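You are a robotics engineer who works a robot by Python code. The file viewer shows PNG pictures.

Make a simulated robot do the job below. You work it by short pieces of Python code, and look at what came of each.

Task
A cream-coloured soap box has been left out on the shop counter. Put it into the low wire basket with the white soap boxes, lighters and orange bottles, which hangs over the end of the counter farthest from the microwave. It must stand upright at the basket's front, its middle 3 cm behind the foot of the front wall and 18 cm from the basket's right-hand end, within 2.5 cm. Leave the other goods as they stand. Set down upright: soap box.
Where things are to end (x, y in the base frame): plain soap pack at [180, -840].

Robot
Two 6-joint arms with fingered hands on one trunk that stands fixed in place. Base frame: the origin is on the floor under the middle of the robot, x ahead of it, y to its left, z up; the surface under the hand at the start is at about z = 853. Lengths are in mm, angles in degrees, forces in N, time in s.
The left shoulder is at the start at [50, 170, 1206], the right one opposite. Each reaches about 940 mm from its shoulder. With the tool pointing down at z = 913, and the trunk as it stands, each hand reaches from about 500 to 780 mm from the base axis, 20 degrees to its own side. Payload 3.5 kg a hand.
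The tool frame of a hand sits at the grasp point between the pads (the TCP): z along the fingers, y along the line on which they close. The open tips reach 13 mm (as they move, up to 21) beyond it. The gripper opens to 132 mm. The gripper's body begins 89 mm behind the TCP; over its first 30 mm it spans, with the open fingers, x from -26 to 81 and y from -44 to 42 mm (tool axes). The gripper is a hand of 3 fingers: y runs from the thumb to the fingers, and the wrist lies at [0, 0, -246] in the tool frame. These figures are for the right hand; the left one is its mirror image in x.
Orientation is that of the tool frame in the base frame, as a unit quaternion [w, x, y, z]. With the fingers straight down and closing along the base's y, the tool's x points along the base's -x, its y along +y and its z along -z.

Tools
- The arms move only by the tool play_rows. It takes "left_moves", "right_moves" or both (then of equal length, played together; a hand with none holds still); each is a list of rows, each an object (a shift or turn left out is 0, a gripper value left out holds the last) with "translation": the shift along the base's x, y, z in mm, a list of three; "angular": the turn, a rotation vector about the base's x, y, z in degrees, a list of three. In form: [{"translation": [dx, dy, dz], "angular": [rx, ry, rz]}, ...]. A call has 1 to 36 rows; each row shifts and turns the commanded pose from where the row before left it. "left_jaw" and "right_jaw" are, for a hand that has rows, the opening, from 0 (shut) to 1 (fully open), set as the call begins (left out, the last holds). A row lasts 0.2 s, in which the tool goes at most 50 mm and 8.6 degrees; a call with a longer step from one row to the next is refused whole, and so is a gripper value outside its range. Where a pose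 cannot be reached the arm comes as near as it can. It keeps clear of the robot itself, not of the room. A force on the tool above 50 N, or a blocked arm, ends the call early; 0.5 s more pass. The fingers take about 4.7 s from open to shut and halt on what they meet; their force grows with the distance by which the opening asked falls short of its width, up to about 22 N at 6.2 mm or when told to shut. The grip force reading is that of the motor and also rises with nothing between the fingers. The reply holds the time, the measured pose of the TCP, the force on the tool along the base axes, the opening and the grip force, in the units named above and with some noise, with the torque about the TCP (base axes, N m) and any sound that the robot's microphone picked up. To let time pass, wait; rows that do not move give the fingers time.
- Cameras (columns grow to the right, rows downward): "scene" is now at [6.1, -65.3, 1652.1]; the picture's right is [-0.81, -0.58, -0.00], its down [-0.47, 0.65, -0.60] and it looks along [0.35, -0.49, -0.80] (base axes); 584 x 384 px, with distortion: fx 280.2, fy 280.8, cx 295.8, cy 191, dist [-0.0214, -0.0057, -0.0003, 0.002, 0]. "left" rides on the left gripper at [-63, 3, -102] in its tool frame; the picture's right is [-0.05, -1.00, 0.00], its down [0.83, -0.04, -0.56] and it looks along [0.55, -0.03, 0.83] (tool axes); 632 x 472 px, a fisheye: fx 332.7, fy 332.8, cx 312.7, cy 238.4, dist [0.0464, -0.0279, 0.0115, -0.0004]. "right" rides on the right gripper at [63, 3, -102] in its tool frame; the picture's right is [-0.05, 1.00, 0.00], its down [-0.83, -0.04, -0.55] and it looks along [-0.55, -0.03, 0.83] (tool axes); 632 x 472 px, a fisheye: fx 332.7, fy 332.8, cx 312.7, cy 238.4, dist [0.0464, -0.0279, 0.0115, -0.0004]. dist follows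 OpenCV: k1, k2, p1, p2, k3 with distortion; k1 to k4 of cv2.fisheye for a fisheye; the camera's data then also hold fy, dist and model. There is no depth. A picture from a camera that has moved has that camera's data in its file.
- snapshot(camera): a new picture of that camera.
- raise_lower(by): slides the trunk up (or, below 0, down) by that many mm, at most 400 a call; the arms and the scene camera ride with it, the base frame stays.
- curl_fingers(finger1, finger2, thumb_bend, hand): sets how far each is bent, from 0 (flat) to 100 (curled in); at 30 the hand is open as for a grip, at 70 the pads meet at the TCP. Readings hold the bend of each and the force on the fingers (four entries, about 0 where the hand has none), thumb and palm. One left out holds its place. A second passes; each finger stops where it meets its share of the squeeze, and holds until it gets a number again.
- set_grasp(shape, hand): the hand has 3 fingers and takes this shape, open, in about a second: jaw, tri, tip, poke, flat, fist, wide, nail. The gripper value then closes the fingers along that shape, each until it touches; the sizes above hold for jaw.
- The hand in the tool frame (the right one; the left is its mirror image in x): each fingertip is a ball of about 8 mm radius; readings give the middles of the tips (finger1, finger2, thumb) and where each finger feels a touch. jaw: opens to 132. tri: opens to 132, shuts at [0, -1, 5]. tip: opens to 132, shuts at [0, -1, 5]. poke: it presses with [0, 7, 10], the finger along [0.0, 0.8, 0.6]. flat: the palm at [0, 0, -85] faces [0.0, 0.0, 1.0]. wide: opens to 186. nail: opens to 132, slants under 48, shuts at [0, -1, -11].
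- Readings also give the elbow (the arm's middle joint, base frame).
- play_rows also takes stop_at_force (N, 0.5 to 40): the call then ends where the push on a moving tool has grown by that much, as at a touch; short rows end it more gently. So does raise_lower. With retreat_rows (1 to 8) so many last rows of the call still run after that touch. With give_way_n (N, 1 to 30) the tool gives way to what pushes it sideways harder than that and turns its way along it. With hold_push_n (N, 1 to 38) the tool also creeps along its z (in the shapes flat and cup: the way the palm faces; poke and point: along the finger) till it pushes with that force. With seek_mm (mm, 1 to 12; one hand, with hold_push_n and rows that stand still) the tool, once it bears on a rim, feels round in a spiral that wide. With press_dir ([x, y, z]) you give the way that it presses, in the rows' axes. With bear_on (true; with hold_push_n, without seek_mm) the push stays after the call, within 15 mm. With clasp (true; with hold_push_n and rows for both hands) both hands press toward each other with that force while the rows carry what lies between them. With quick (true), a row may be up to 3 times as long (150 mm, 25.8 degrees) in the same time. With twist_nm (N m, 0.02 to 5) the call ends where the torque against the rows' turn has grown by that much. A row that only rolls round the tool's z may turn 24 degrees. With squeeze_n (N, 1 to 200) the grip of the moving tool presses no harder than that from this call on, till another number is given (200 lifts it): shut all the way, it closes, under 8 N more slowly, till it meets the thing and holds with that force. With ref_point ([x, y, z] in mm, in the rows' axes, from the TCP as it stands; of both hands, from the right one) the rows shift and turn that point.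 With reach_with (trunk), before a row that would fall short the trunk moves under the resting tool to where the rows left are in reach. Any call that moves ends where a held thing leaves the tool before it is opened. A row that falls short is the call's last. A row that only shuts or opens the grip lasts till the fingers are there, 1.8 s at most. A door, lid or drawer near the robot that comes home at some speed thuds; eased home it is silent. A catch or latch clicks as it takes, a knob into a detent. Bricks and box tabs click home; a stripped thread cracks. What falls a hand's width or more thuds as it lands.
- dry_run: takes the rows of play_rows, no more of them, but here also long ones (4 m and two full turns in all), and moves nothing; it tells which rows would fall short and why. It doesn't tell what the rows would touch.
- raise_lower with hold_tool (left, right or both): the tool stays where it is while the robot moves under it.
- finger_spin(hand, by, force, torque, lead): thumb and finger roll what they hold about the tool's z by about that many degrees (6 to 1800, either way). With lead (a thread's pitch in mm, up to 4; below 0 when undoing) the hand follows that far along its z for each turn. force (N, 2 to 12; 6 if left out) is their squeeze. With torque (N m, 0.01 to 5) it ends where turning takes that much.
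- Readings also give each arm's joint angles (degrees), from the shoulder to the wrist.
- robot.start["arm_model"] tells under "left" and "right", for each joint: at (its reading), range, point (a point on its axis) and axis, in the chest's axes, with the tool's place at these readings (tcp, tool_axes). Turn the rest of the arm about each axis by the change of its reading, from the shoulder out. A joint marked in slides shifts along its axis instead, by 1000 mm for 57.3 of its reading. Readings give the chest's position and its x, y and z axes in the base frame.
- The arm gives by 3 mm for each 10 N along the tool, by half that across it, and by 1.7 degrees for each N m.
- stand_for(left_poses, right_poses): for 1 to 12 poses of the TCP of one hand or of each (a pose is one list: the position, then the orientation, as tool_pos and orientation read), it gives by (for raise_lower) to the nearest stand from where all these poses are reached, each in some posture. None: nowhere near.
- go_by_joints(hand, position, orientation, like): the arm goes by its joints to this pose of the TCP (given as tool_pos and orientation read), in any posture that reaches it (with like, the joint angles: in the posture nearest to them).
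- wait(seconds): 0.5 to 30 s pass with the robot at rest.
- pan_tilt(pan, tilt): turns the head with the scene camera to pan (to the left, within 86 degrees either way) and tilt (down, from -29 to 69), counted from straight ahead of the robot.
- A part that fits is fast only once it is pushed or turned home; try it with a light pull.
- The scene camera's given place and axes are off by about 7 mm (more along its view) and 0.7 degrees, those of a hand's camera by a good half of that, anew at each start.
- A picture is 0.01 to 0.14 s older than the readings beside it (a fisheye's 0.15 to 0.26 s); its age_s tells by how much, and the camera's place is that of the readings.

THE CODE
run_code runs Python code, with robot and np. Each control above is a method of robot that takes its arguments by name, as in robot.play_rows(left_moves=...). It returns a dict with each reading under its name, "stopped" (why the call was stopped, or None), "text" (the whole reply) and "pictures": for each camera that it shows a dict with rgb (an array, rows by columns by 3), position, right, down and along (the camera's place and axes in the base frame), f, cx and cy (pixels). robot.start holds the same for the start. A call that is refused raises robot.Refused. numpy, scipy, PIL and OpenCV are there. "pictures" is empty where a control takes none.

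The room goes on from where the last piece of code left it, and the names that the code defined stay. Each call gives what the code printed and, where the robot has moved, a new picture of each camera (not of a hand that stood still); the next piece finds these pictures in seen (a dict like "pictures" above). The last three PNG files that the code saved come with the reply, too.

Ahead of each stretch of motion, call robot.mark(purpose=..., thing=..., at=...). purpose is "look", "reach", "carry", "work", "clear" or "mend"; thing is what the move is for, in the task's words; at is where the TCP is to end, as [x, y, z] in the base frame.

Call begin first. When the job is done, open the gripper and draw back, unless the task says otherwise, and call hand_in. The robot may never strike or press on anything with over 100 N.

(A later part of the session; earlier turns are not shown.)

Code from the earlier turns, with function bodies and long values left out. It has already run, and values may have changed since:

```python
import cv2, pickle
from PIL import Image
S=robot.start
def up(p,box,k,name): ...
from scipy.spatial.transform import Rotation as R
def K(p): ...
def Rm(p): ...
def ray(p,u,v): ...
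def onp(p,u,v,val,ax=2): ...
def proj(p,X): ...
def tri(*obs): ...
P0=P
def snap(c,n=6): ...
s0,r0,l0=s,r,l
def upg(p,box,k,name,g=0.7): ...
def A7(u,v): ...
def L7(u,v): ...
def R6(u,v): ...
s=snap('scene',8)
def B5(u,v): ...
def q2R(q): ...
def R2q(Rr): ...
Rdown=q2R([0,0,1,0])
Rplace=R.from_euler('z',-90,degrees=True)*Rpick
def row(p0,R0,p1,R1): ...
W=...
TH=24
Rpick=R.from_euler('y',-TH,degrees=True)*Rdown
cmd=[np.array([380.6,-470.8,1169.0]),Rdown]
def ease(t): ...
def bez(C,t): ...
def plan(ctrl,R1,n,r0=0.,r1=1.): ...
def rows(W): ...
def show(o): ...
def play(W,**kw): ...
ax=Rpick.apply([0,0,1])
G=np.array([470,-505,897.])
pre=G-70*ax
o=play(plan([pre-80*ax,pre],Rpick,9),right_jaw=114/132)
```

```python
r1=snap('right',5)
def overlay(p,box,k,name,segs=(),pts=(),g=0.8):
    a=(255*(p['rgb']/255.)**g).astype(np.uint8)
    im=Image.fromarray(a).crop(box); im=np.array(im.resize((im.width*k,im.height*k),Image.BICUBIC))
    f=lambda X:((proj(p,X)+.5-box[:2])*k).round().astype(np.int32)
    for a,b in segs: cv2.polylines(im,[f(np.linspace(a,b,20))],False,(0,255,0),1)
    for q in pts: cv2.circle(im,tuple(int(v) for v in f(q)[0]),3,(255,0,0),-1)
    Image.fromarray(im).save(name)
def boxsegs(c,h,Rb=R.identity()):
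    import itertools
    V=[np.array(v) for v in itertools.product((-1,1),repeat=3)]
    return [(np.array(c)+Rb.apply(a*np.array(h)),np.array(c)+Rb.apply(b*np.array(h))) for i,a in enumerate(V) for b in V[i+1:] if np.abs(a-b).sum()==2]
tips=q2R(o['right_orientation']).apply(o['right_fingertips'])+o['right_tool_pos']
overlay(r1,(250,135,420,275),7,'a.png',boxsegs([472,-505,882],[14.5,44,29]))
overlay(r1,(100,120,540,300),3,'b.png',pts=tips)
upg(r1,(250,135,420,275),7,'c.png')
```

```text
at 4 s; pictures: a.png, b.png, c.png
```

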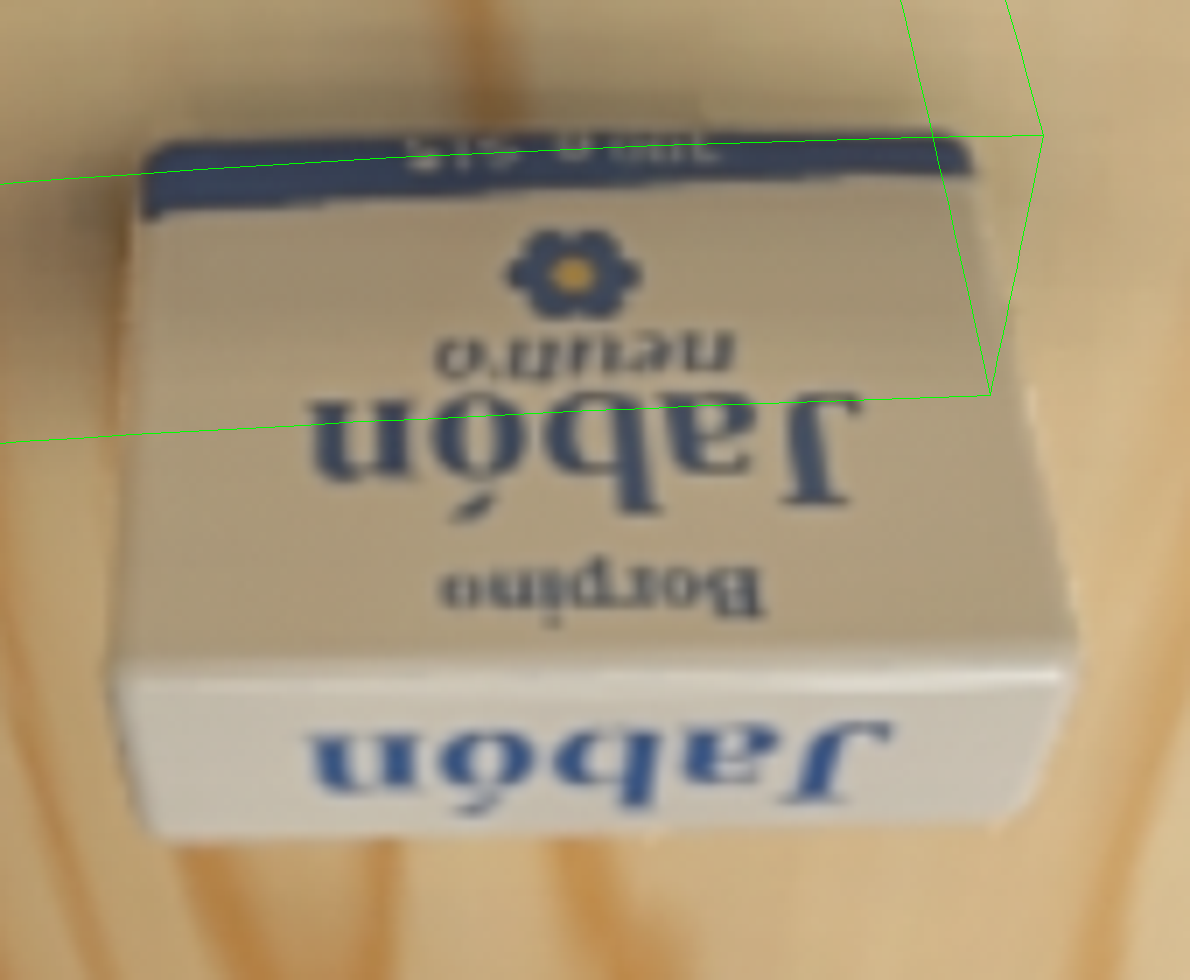

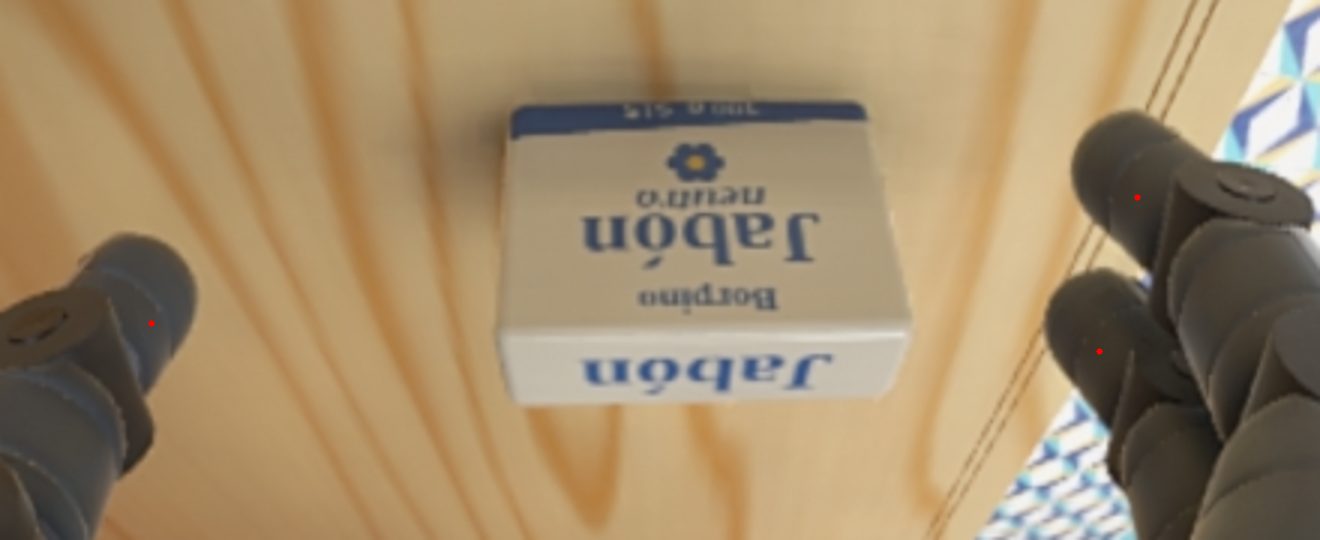

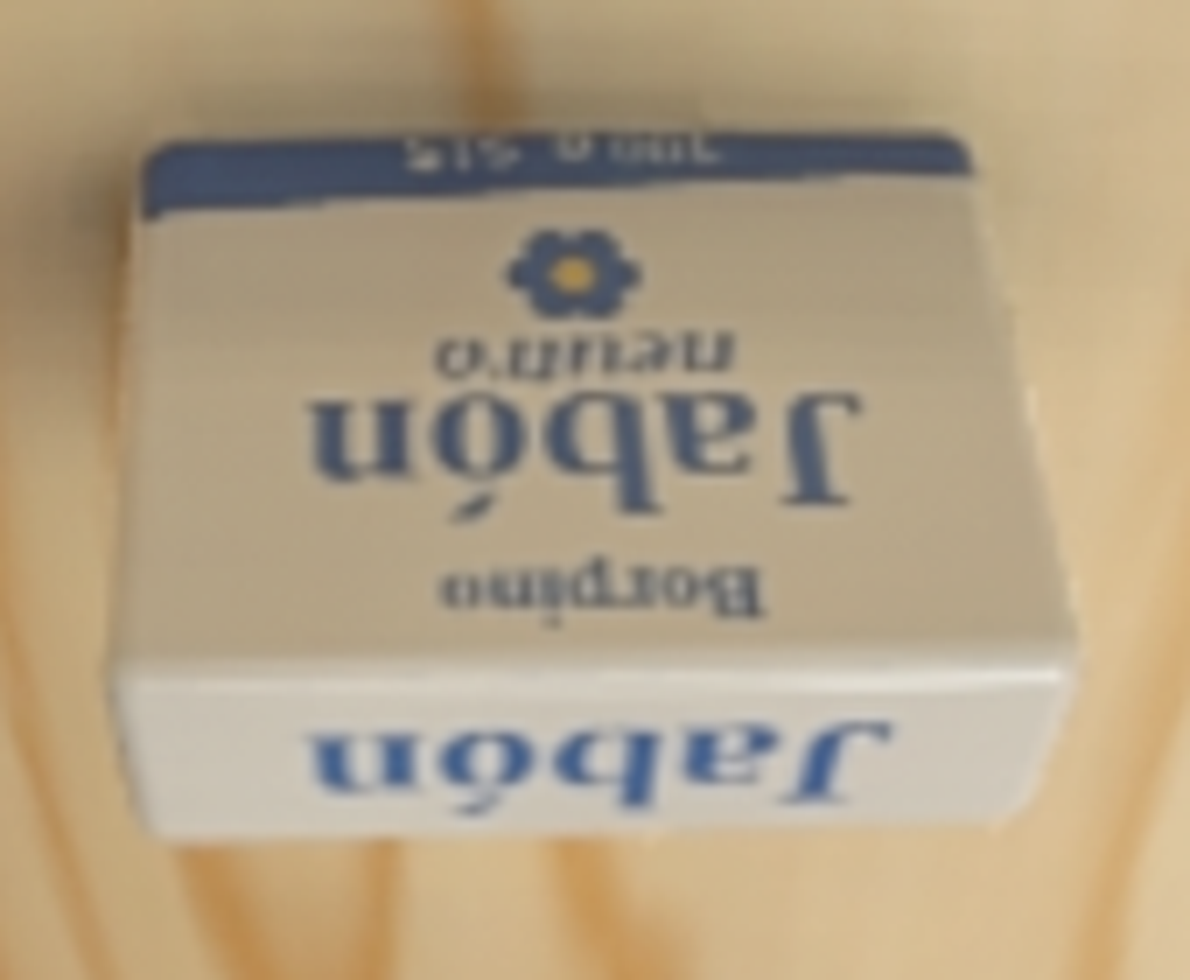

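```python
print(o['text'])
l1=snap('left',4); s2=snap('scene',5); r1b=snap('right',4)
print('change in the hand picture', np.abs(r1b['rgb'][135:275,250:420].astype(float)-r1['rgb'][135:275,250:420]).mean())
overlay(l1,(510,100,630,220),8,'a.png',boxsegs([472,-505,882],[14.5,44,29]))
overlay(s2,(160,240,260,330),9,'b.png',boxsegs([472,-505,882],[14.5,44,29]))
```

```text
clock: 4.3
left_tool_pos: [552.5, -69.1, 1204.9]
left_orientation: [0.0, 0.0, 1.0, 0.0]
left_wrist_force: [-1.2, -1.6, 0.8]
left_ft_torque: [-0.01, 0.0, -0.03]
left_opening: 131.9
left_grip_force: 0.0
left_shape: jaw
left_bend: [30.0, 30.0, 30.0]
left_finger forces: [0.2, 0.1, 0.0, 0.0, 0.1, 0.0]
left_fingertips: [[-12.0, 73.8, 5.1], [11.8, 74.6, 4.8], [0.4, -74.4, 3.6]]
left_joint angles: [-25.5, 113.8, 0.0, 10.8, 0.0, -113.8, 115.5]
left_elbow: [471.8, -30.7, 1410.9]
right_tool_pos: [442.4, -505.7, 962.0]
right_orientation: [0.21, 0.001, 0.978, 0.002]
right_wrist_force: [0.3, -0.3, 0.7]
right_ft_torque: [-0.01, -0.01, 0.0]
right_opening: 113.4
right_grip_force: 0.1
right_shape: jaw
right_bend: [35.0, 35.0, 36.0]
right_finger forces: [0.0, 0.0, 0.0, 0.0, 0.1, 0.1]
right_fingertips: [[12.1, 65.0, 4.3], [-12.0, 64.7, 5.4], [-0.3, -65.9, 4.8]]
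right_joint angles: [48.9, 87.6, 0.0, 1.4, 19.0, -72.3, -142.2]
right_elbow: [276.1, -430.0, 1190.6]
right joints allow a turn about the tool's z of: [310.0, -30.0]
trunk travel left (down, up): [-691.0, 19.0]
chest position: [-0.1, -1.2, 1205.1]
chest axes: [[1.0, 0.0, 0.0001], [0.0, 1.0, 0.0007], [-0.0001, -0.0007, 1.0]]
head pan, tilt: [-68.1, 36.0]
change in the hand picture 2.0750980392156864
at 4 s; pictures: a.png, b.png
```

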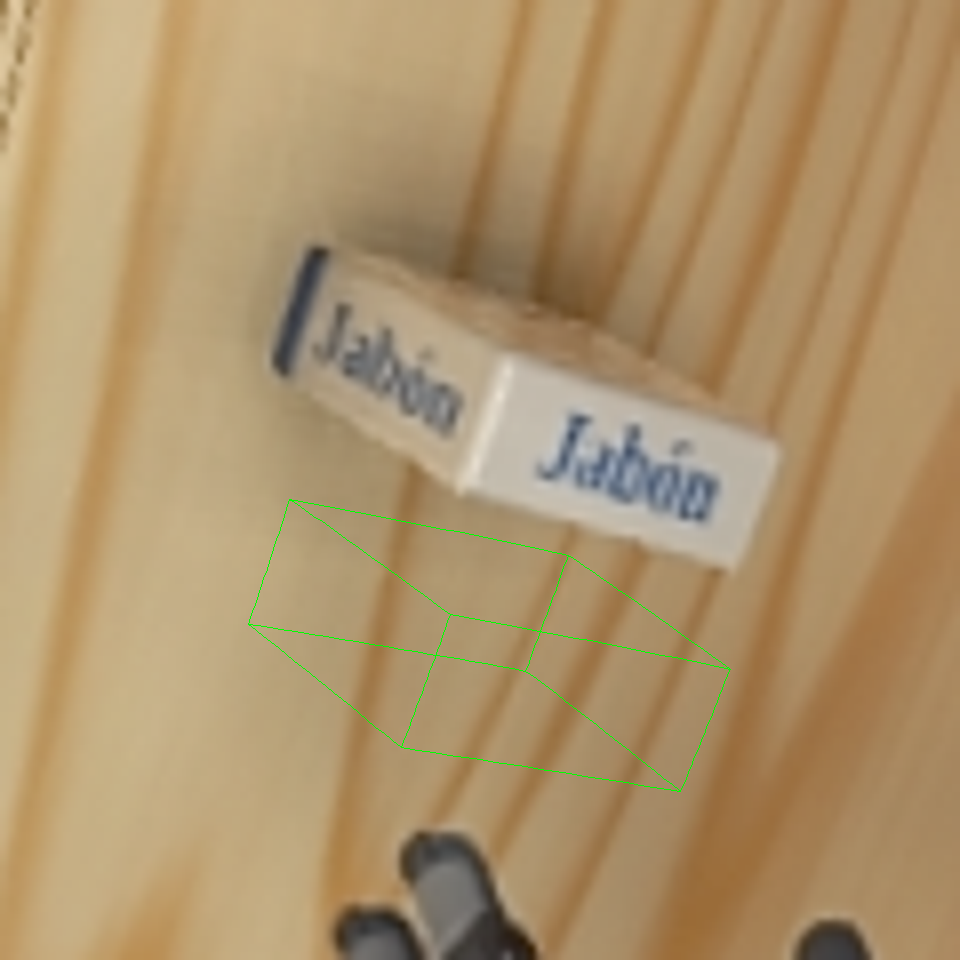

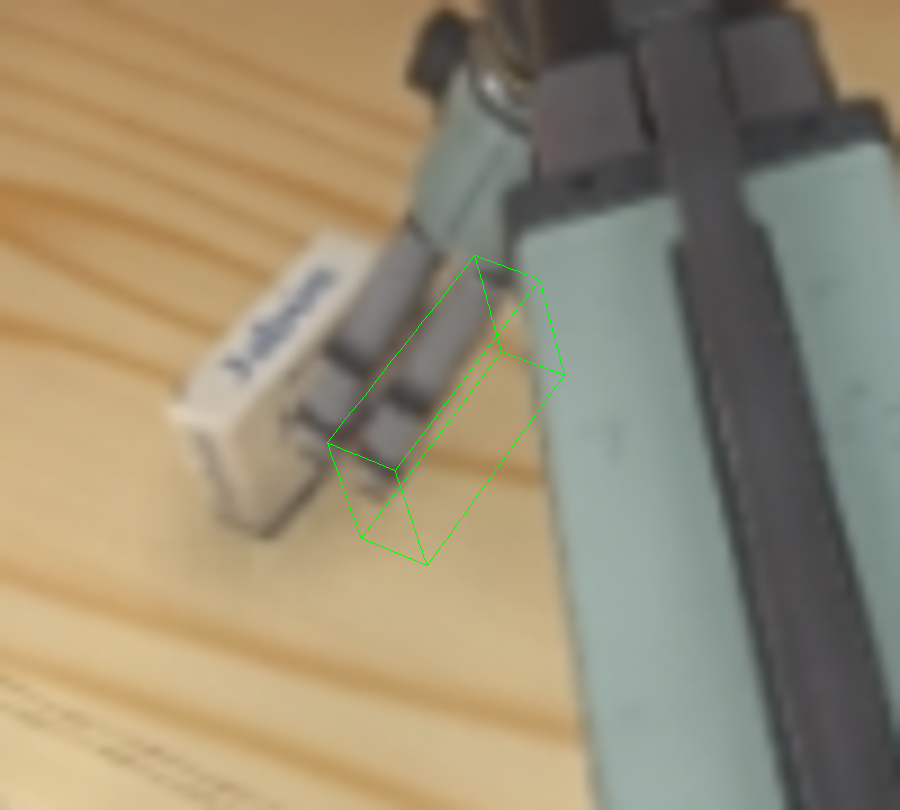

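```python
def ballcirc(p,c,rad):
    d=c-p['position']; D=np.linalg.norm(d); d/=D
    a=np.cross(d,[0,0,1.]); a/=np.linalg.norm(a); b=np.cross(d,a)
    t=np.linspace(0,2*np.pi,60); rr=rad*D/np.sqrt(D*D-rad*rad)
    return proj(p,c+rr*(np.outer(np.cos(t),a)+np.outer(np.sin(t),b)))
def tipview(p,tips,box,k):
    a=(255*(p['rgb']/255.)**.6).astype(np.uint8)
    im=Image.fromarray(a).crop(box); im=np.array(im.resize((im.width*k,im.height*k),Image.BICUBIC))
    for c in tips: cv2.polylines(im,[((ballcirc(p,c,8)+.5-box[:2])*k).round().astype(np.int32)],True,(255,0,0),1)
    return im
Image.fromarray(np.hstack([tipview(r1,tips,(110,150,190,260),8),tipview(r1,tips,(435,150,515,260),8)])).save('a.png')
tips0=q2R(S['right_orientation']).apply(S['right_fingertips'])+S['right_tool_pos']
Image.fromarray(np.hstack([tipview(r0,tips0,(90,150,170,260),8),tipview(r0,tips0,(455,150,535,260),8)])).save('b.png')
def C7(u,v): return (250+u/7-.5,135+v/7-.5)
def D8(u,v): return (510+u/8-.5,100+v/8-.5)
for a,b in [((108,672),(735,572)),((1082,655),(462,495)),((1020,820),(505,355)),((148,845),(783,445)),((965,125),(275,378))]:
    print(tri((r1,*C7(*a)),(l1,*D8(*b))), onp(r1,*C7(*a),910), onp(l1,*D8(*b),910))
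print(onp(r1,*C7(142,140),853),onp(r1,*C7(965,125),853))
with np.printoptions(precision=4):
    for p in (r1,r1b): print(p['position'],p['along'],p['right'])
```

```text
(array([ 509.1, -534.7,  917.1]), [1.9, 1.9]) [ 522.2 -538.5  910. ] [ 506.9 -540.3  910. ]
(array([ 512.9, -448.6,  917.8]), [1.7, 1.7]) [ 527.  -445.8  910. ] [ 510.1 -454.3  910. ]
(array([ 541. , -449.2,  917.8]), [2.5, 2.5]) [ 558.8 -446.7  910. ] [ 538.6 -453.7  910. ]
(array([ 537.4, -535.2,  918. ]), [2.5, 2.5]) [ 555.4 -539.9  910. ] [ 535.4 -541.1  910. ]
(array([ 511.7, -449.3,  851.7]), [1.1, 1.1]) [ 457.4 -466.6  910. ] [ 524.6 -399.4  910. ]
[ 508.4 -536.2  853. ] [ 511.5 -450.2  853. ]
[ 342.6 -501.2 1030.8] [ 0.8461 -0.0286 -0.5321] [0.0488 0.9985 0.0242]
[ 342.6 -501.2 1030.8] [ 0.8461 -0.0286 -0.5321] [0.0488 0.9985 0.0242]
at 4 s; pictures: a.png, b.png
```

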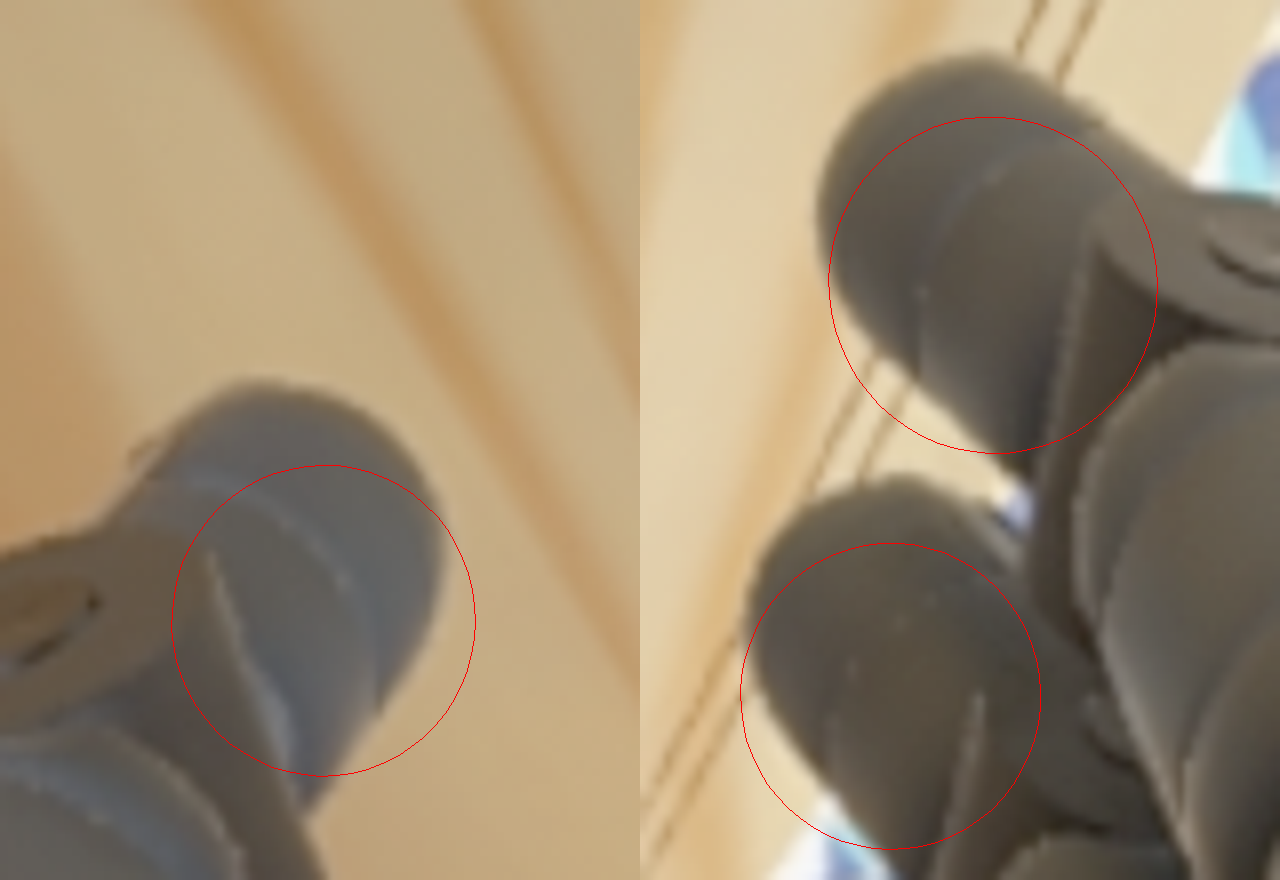

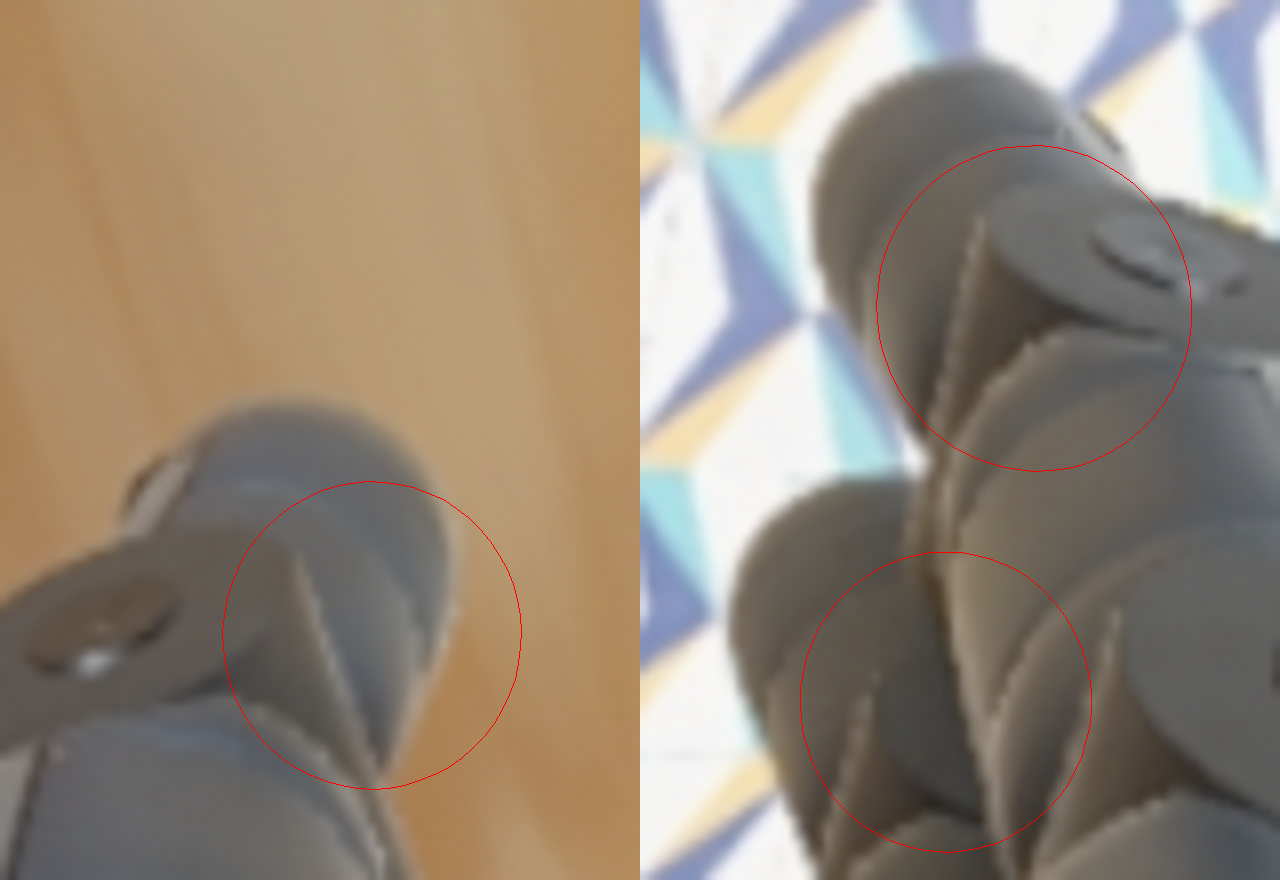

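```python
from scipy.optimize import least_squares
o1=robot.snapshot(camera='right'); pr=o1['pictures']['right']
print({k:o1.get(k) for k in ('right_tool_pos','right_orientation','right_fingertips')}, pr['position'])
Tp=np.array(o['right_tool_pos']); TR=q2R(o['right_orientation'])
for p,tp,tr in ((P0['right'],S['right_tool_pos'],q2R(S['right_orientation'])),(r1,Tp,TR),(r1,cmd[0],cmd[1])):
    with np.printoptions(precision=4): print(tr.inv().apply(p['position']-tp), (tr.inv().as_matrix()@Rm(p)).T.ravel())
tl=np.array([[12,64.8,4.9],[-12,64.8,4.9],[0,-65.8,4.5]])
tipsc=cmd[1].apply(tl)+cmd[0]
Image.fromarray(tipview(l1,tipsc,(530,120,632,250),9)).save('a.png')
Image.fromarray(tipview(s2,tipsc,(170,255,230,315),14)).save('b.png')
```

```text
{'right_tool_pos': None, 'right_orientation': None, 'right_fingertips': None} [ 342.6 -501.2 1030.8]
[  63.5933    1.5933 -103.4308] [-0.0522  0.9986 -0.0013 -0.8315 -0.0442 -0.5538 -0.5531 -0.0278  0.8327]
[  62.7718    4.6865 -103.6893] [-0.0516  0.9986  0.0015 -0.8314 -0.0421 -0.5541 -0.5532 -0.03    0.8324]
[  61.9643    3.8    -104.0506] [-0.0544  0.9985 -0.0023 -0.829  -0.0464 -0.5574 -0.5565 -0.0286  0.8302]
at 4 s; pictures: a.png, b.png
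```

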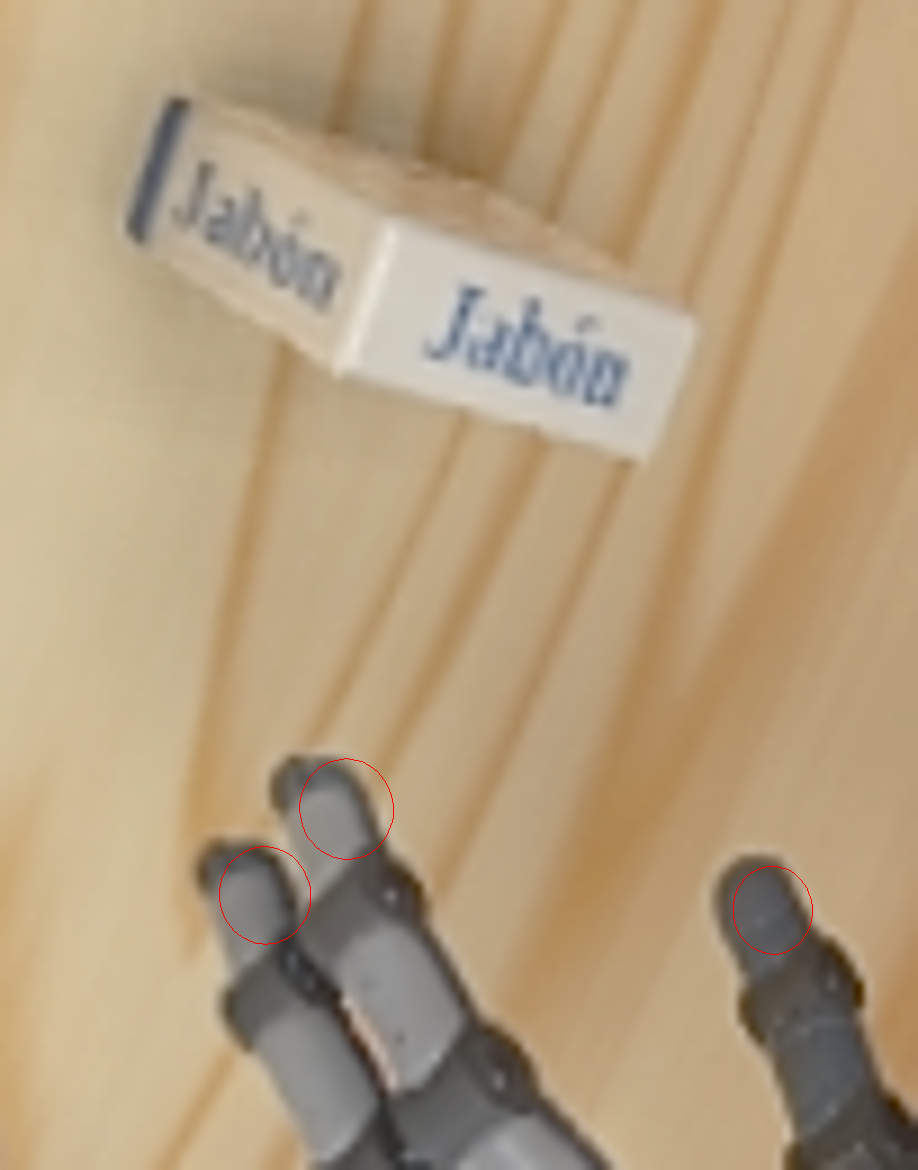

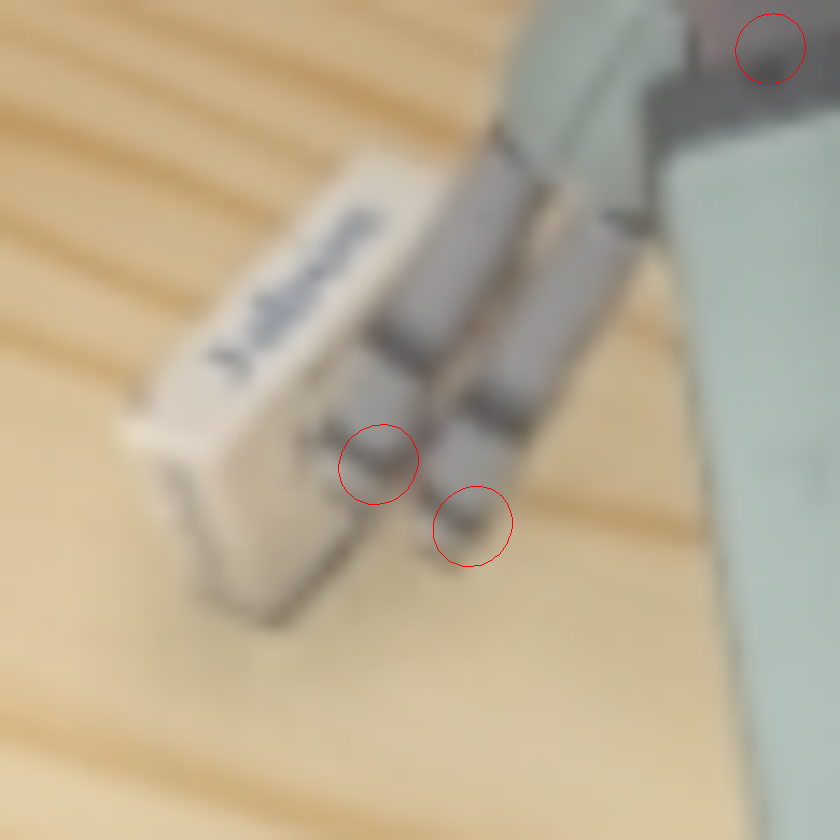

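```python
Mt=np.array([63.1,3,-102.5]); MR=R.from_matrix(np.array([[-0.0519,0.9986,0.0],[-0.8315,-0.0432,-0.554],[-0.5532,-0.0289,0.8325]]).T)
def rcam(p,tp,tr,e):
    q=dict(p); q['position']=np.array(tp)+tr.apply(Mt+e[:3]); M=(tr*R.from_rotvec(e[3:],degrees=True)*MR).as_matrix()
    q['right'],q['down'],q['along']=M.T; return q
def ecam(p,e):
    q=dict(p); q['position']=p['position']+e[:3]; M=R.from_rotvec(e[3:],degrees=True).as_matrix()@Rm(p)
    q['right'],q['down'],q['along']=M.T; return q
px=lambda x0,y0,k,L:np.array([(x0+u/k-.5,y0+v/k-.5) for u,v in L])
t_r1=np.vstack([px(435,150,8,[(981-640,220),(896-640,628)]),px(110,150,8,[(289,537)])])
t_r0=np.vstack([px(455,150,8,[(969-640,222),(875-640,625)]),px(90,150,8,[(305,550)])])
t_l1=px(530,120,9,[(245,890),(322,805),(757,900)])
tl0=np.array([[12,74.3,4.8],[-12,74.3,4.8],[0,-75,4.3]])
def corners(c,yaw,d,z0,sg): return np.array([np.r_[c,z0]+R.from_euler('z',yaw,degrees=True).apply([a*d[0]/2,b*d[1]/2,t*d[2]]) for a,b,t in sg])
sgR=[(-1,-1,1),(-1,1,1),(1,1,1),(1,-1,1),(-1,1,0),(-1,-1,0)]
sgL=[(-1,-1,1),(-1,1,1),(1,1,1),(1,-1,1),(-1,1,0),(1,1,0)]
b_r1=px(250,135,7,[(105,675),(1085,655),(1020,822),(148,847),(965,122),(142,145)])
b_l1=px(510,100,8,[(735,572),(462,495),(505,355),(785,445),(272,375),(312,243)])
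b_r0=px(230,120,8,[(170,405),(770,375),(780,552),(190,587),(752,226),(233,258)])
b_l0=px(510,130,8,[(685,552),(405,512),(447,380),(727,422),(230,372),(268,250)])
def res(x):
    e,f=x[:6],x[6:12]; c1,y1,c0,y0,d,z0=x[12:14],x[14],x[15:17],x[17],x[18:21],x[21]
    a1=rcam(r1,[441.9,-505.1,961.6],TR,e); a0=rcam(r0,[380.4,-471,1169.5],Rdown,e); L1=ecam(l1,f); L0=ecam(l0,f+np.r_[x[22:25],0,0,0])
    return np.r_[((proj(a1,TR.apply(tl)+[441.9,-505.1,961.6])-t_r1)/2.5).ravel(),((proj(a0,Rdown.apply(tl0)+[380.4,-471,1169.5])-t_r0)/2.5).ravel(),
      ((proj(L1,TR.apply(tl)+[441.9,-505.1,961.6])-t_l1)/.8).ravel(),
      ((proj(a1,corners(c1,y1,d,z0,sgR))-b_r1)/1.).ravel(),((proj(L1,corners(c1,y1,d,z0,sgL))-b_l1)/.7).ravel(),
      ((proj(a0,corners(c0,y0,d,z0,sgR))-b_r0)/1.).ravel(),((proj(L0,corners(c0,y0,d,z0,sgL))-b_l0)/.7).ravel(),
      e[:3]/3,e[3:]/.35,f[:3]/3,f[3:]/.35,(z0-853)/2,x[22:25]/1.5]
fit=least_squares(res,np.r_[np.zeros(12),527,-493,-2,472,-505,0,29,88,58,853,0,0,0])
x=fit.x; sd=np.sqrt(np.diag(np.linalg.inv(fit.jac.T@fit.jac)))
with np.printoptions(precision=2): print(x[:6],x[6:12],x[12:],sd[12:22],fit.cost,len(fit.fun),sep='\n')
eR=x[:6].copy(); eL=x[6:12].copy()
```

```text
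[-3.49  1.89 -1.78 -0.08 -0.18 -0.29]
[ 1.14 -0.91  2.99 -0.21 -0.09 -0.06]
[ 526.23 -491.7    -1.82  473.67 -500.22    0.66   28.64   85.51   66.25
  856.     -1.64   -0.09    0.94]
[0.82 0.61 0.49 1.22 1.29 0.51 0.52 0.57 0.69 0.97]
11.484298492192565
82
at 4 s; pictures: none, as the robot has not moved
```

```python
Rg=R.from_euler('z',-1.8,degrees=True)*Rpick
G=np.array([525.3,-491.5,903.5])
W=plan([[478,-490.5,958],[511,-491,936],G],Rg,7,0,.6)
print(robot.dry_run(right_moves=rows(W))['text'])
robot.mark(purpose="reach",thing="soap box",at=G.tolist())
o=play(W)
r2=snap('right',4); l2=snap('left',4)
tp=np.array(o['right_tool_pos']); tr=q2R(o['right_orientation'])
bs=boxsegs([526.2,-491.7,889],[14.3,42.8,33],R.from_euler('z',-1.8,degrees=True))
overlay(rcam(r2,tp,tr,eR),(100,40,540,340),3,'a.png',bs,pts=tr.apply(tl)+tp)
overlay(ecam(l2,eL),(520,100,632,200),9,'b.png',bs,pts=tr.apply([[12,42.8,5],[-12,42.8,5]])+tp)
```

```text
every row is in reach
right fingertips at the last pose, as now bent (base frame): [[519.0, -426.0, 895.0], [541.0, -426.0, 905.0], [525.0, -557.0, 901.0]]
stopped None
clock 6.1
right_tool_pos [524.6, -492.0, 905.1]
right_orientation [0.209, 0.015, 0.978, -0.004]
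right_wrist_force [-0.3, -0.4, -0.2]
right_ft_torque [-0.03, -0.05, 0.01]
right_opening 113.4
right_grip_force 0.0
right_finger forces [0.0, 0.0, 0.1, 0.1, 0.0, 0.1]
right_fingertips [[12.1, 65.0, 4.3], [-12.0, 64.7, 5.4], [-0.3, -65.9, 4.8]]
right_joint angles [40.3, 81.4, 0.0, 4.4, 16.4, -62.9, -133.6]
chest position [0.0, -1.2, 1205.1]
at 6 s; pictures: scene, right, a.png, b.png
```

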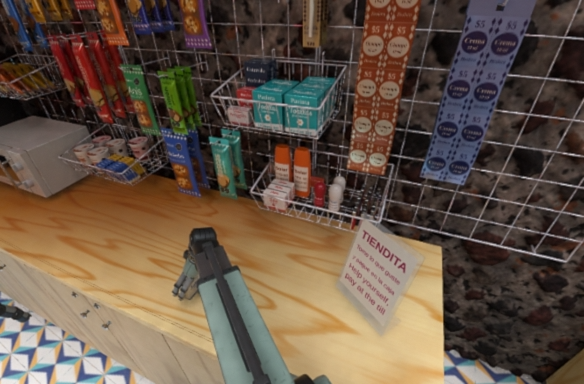

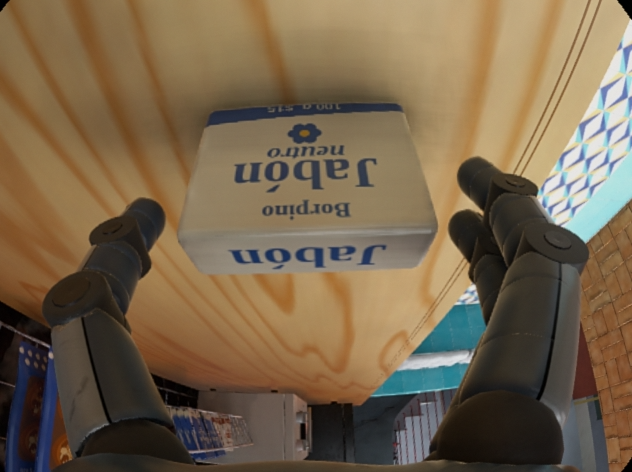

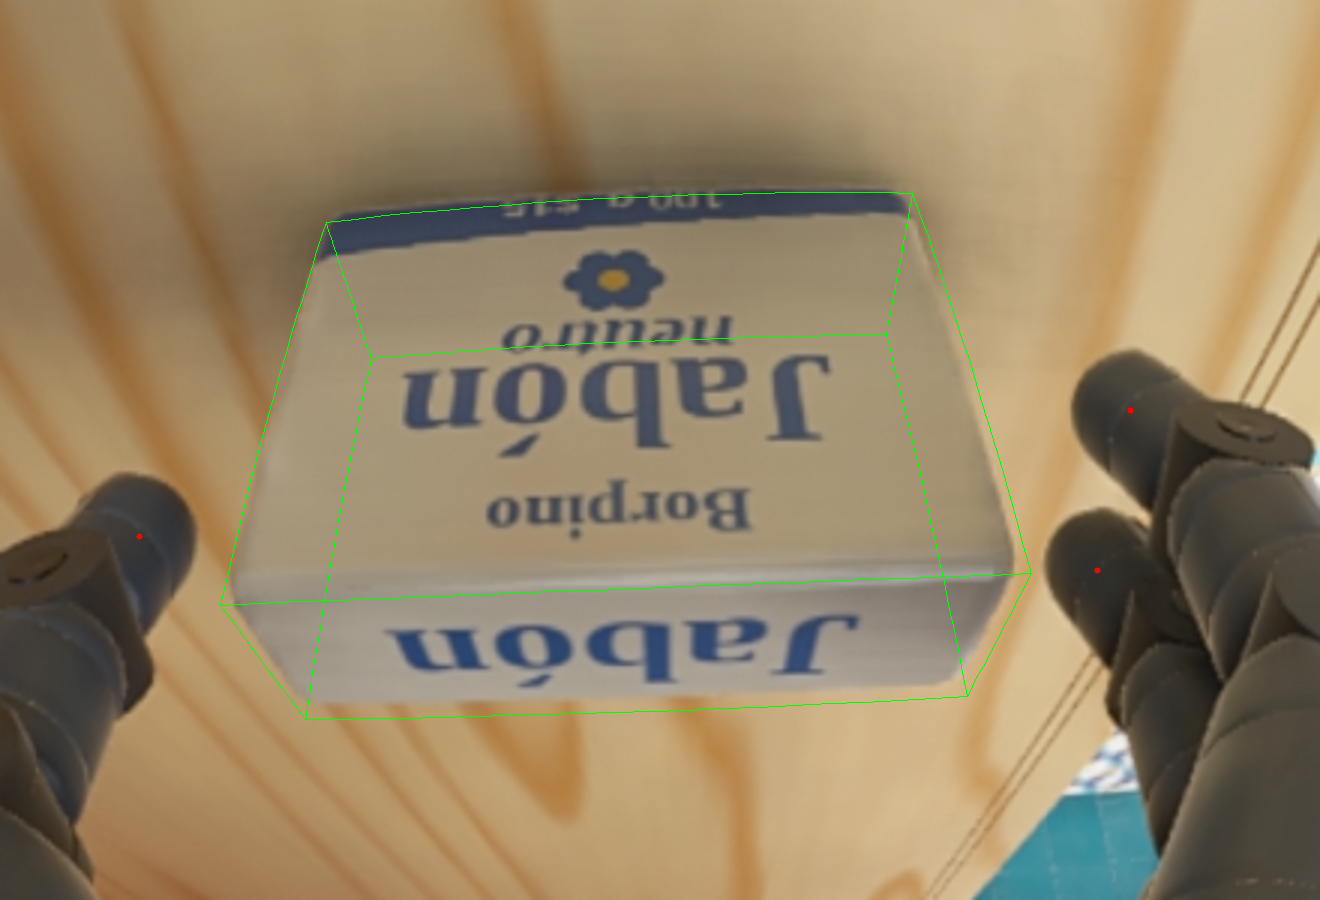

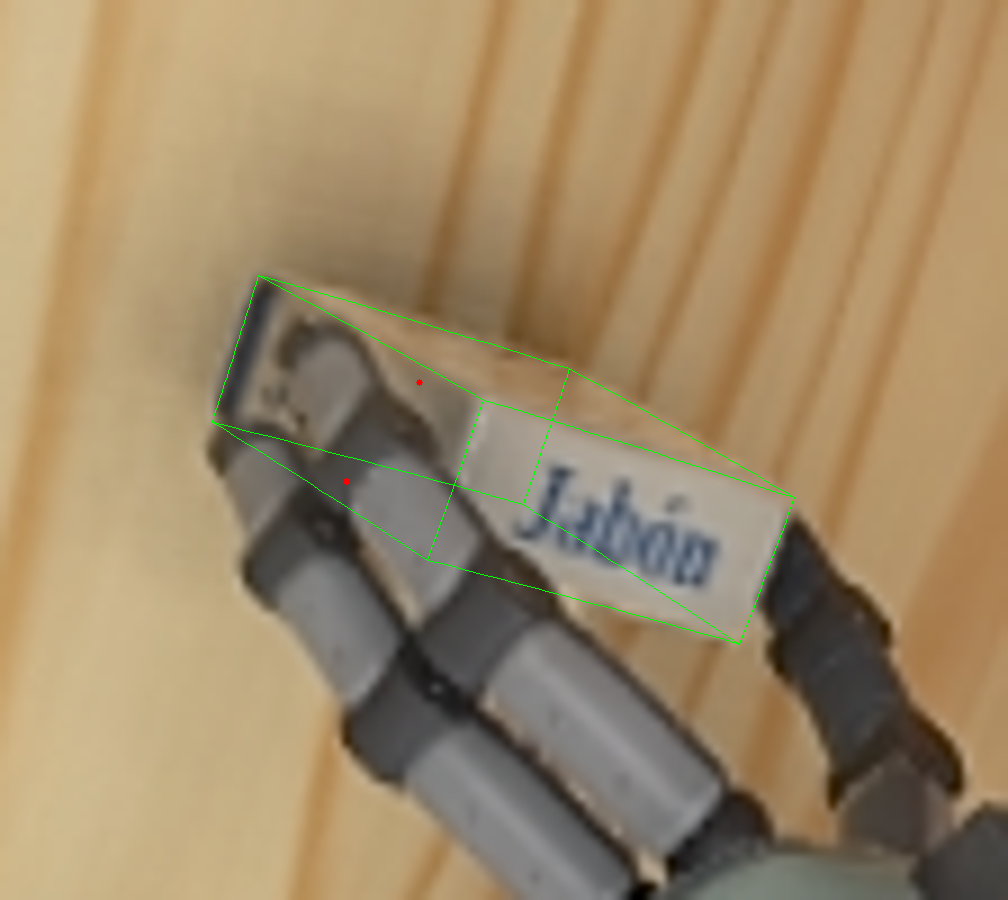

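```python
o=robot.play_rows(right_moves=[{}],right_jaw=0,squeeze_n=12)
print(o['text'][o['text'].find('right_tool_pos'):])
r3=snap('right',4); l3=snap('left',4)
tp=np.array(o['right_tool_pos']); tr=q2R(o['right_orientation'])
overlay(rcam(r3,tp,tr,eR),(100,40,540,340),3,'a.png',bs,pts=tr.apply(o['right_fingertips'])+tp)
overlay(ecam(l3,eL),(520,100,632,200),9,'b.png',bs)
```

```text
right_tool_pos: [524.6, -492.0, 904.9]
right_orientation: [0.209, 0.015, 0.978, -0.003]
right_wrist_force: [-0.1, 0.2, 0.6]
right_mean force: [-0.07, -0.04, -0.02]
right_ft_torque: [0.03, -0.02, 0.02]
right_opening: 81.2
right_grip_force: 12.1
right_shape: jaw
right_bend: [46.0, 46.0, 45.0]
right_finger forces: [5.7, 5.5, 0.1, 0.0, 11.0, 0.0]
right_fingertips: [[12.9, 47.2, 5.0], [-12.2, 46.6, 5.5], [0.0, -51.7, 3.8]]
right_touch: [[11.9, 42.0, 5.1], [-10.9, 42.2, 4.2], [-0.5, -46.6, 3.9]]
right_joint angles: [40.3, 81.4, 0.0, 4.4, 16.5, -62.9, -133.6]
right_elbow: [346.8, -422.1, 1147.4]
right joints allow a turn about the tool's z of: [300.0, -40.0]
trunk travel left (down, up): [-691.0, 19.0]
chest position: [0.0, -1.2, 1205.1]
chest axes: [[1.0, 0.0, 0.0], [0.0, 1.0, 0.0007], [0.0, -0.0007, 1.0]]
head pan, tilt: [-68.1, 36.0]
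at 8 s; pictures: scene, right, a.png, b.png
```

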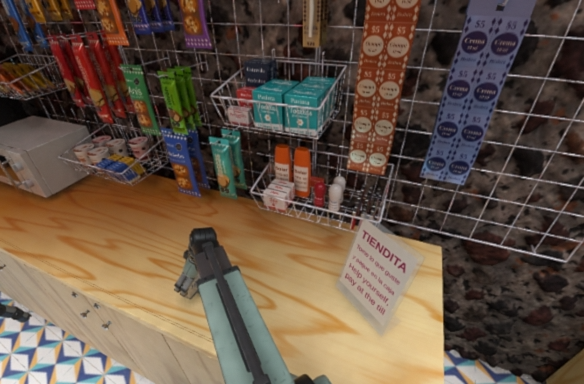

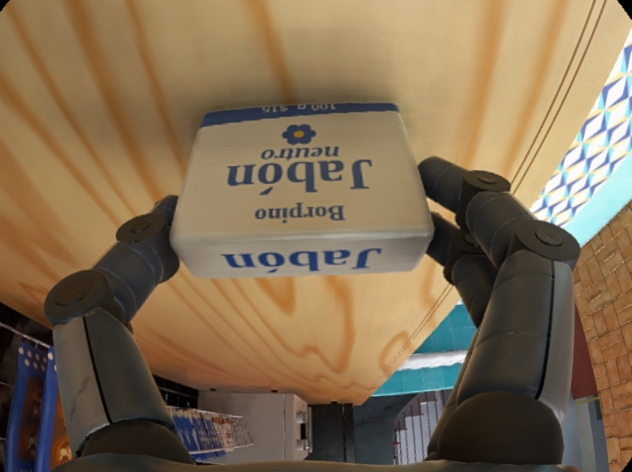

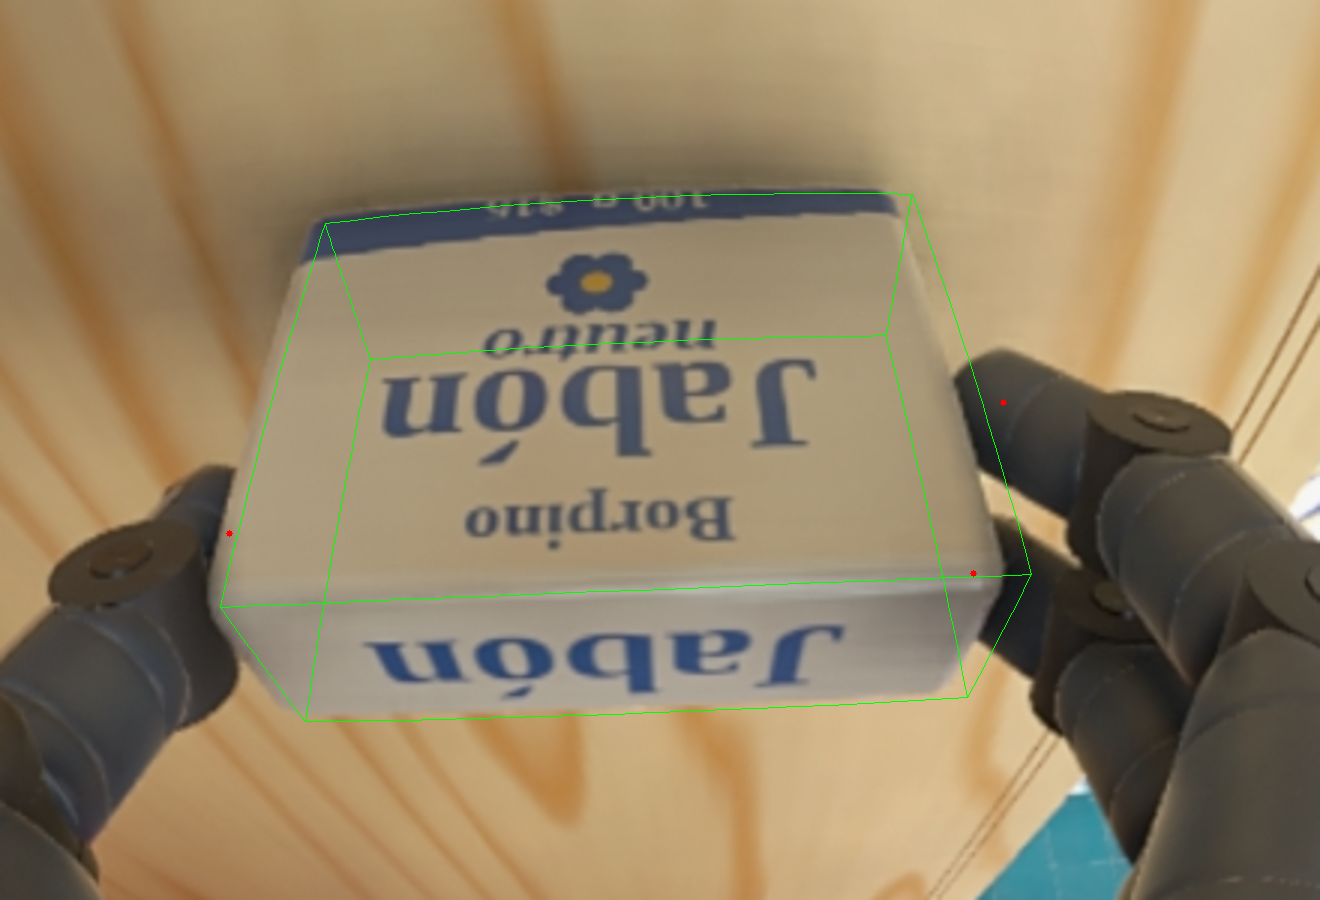

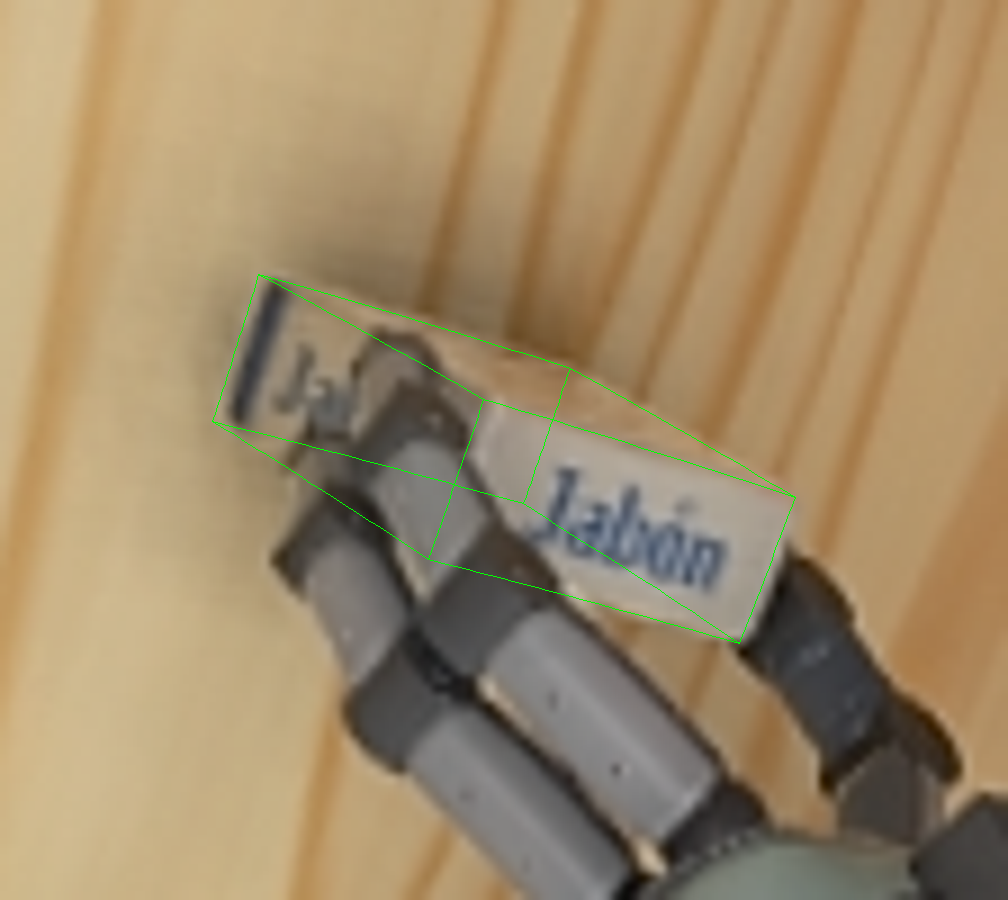

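```python
Rplace=R.from_euler('z',-90,degrees=True)*Rpick
Rw=R.from_euler('z',-84,degrees=True)*Rpick
Pw=np.array([265,-655,1065.])
bask=[([0,-785,1085],[450,-785,1085]),([0,-810,997],[430,-810,997]),([0,-785,1085],[0,-810,997]),([450,-785,1085],[430,-810,997]),([170,-910,1000],[170,-910,1100]),([228,-910,1000],[228,-910,1100]),([85,-820,1000],[85,-820,1075])]+boxsegs([180,-840,1032],[43,14,33])
overlay(rcam(r3,Pw,Rw,eR),(0,0,632,472),2,'a.png',[(np.array(a,float),np.array(b,float)) for a,b in bask])
W=plan([[525,-492,985],[400,-600,1000],Pw],Rw,19,.06,1)
print(max(np.linalg.norm(q['angular']) for q in rows(W)),max(np.linalg.norm(q['translation']) for q in rows(W)))
print([round(np.linalg.norm(p+r_.apply([0,0,-246])-[50,-170,1206])) for p,r_ in W])
print(robot.dry_run(right_moves=rows(W))['text'])
```

```text
6.897320805402432 28.57510111123888
[498, 498, 496, 494, 487, 478, 470, 462, 455, 448, 444, 440, 439, 438, 439, 440, 441, 443, 444, 444]
every row is in reach
right fingertips at the last pose, as now bent (base frame): [[311.0, -641.0, 1057.0], [313.0, -663.0, 1067.0], [213.0, -662.0, 1063.0]]
at 8 s; pictures: scene, a.png
```

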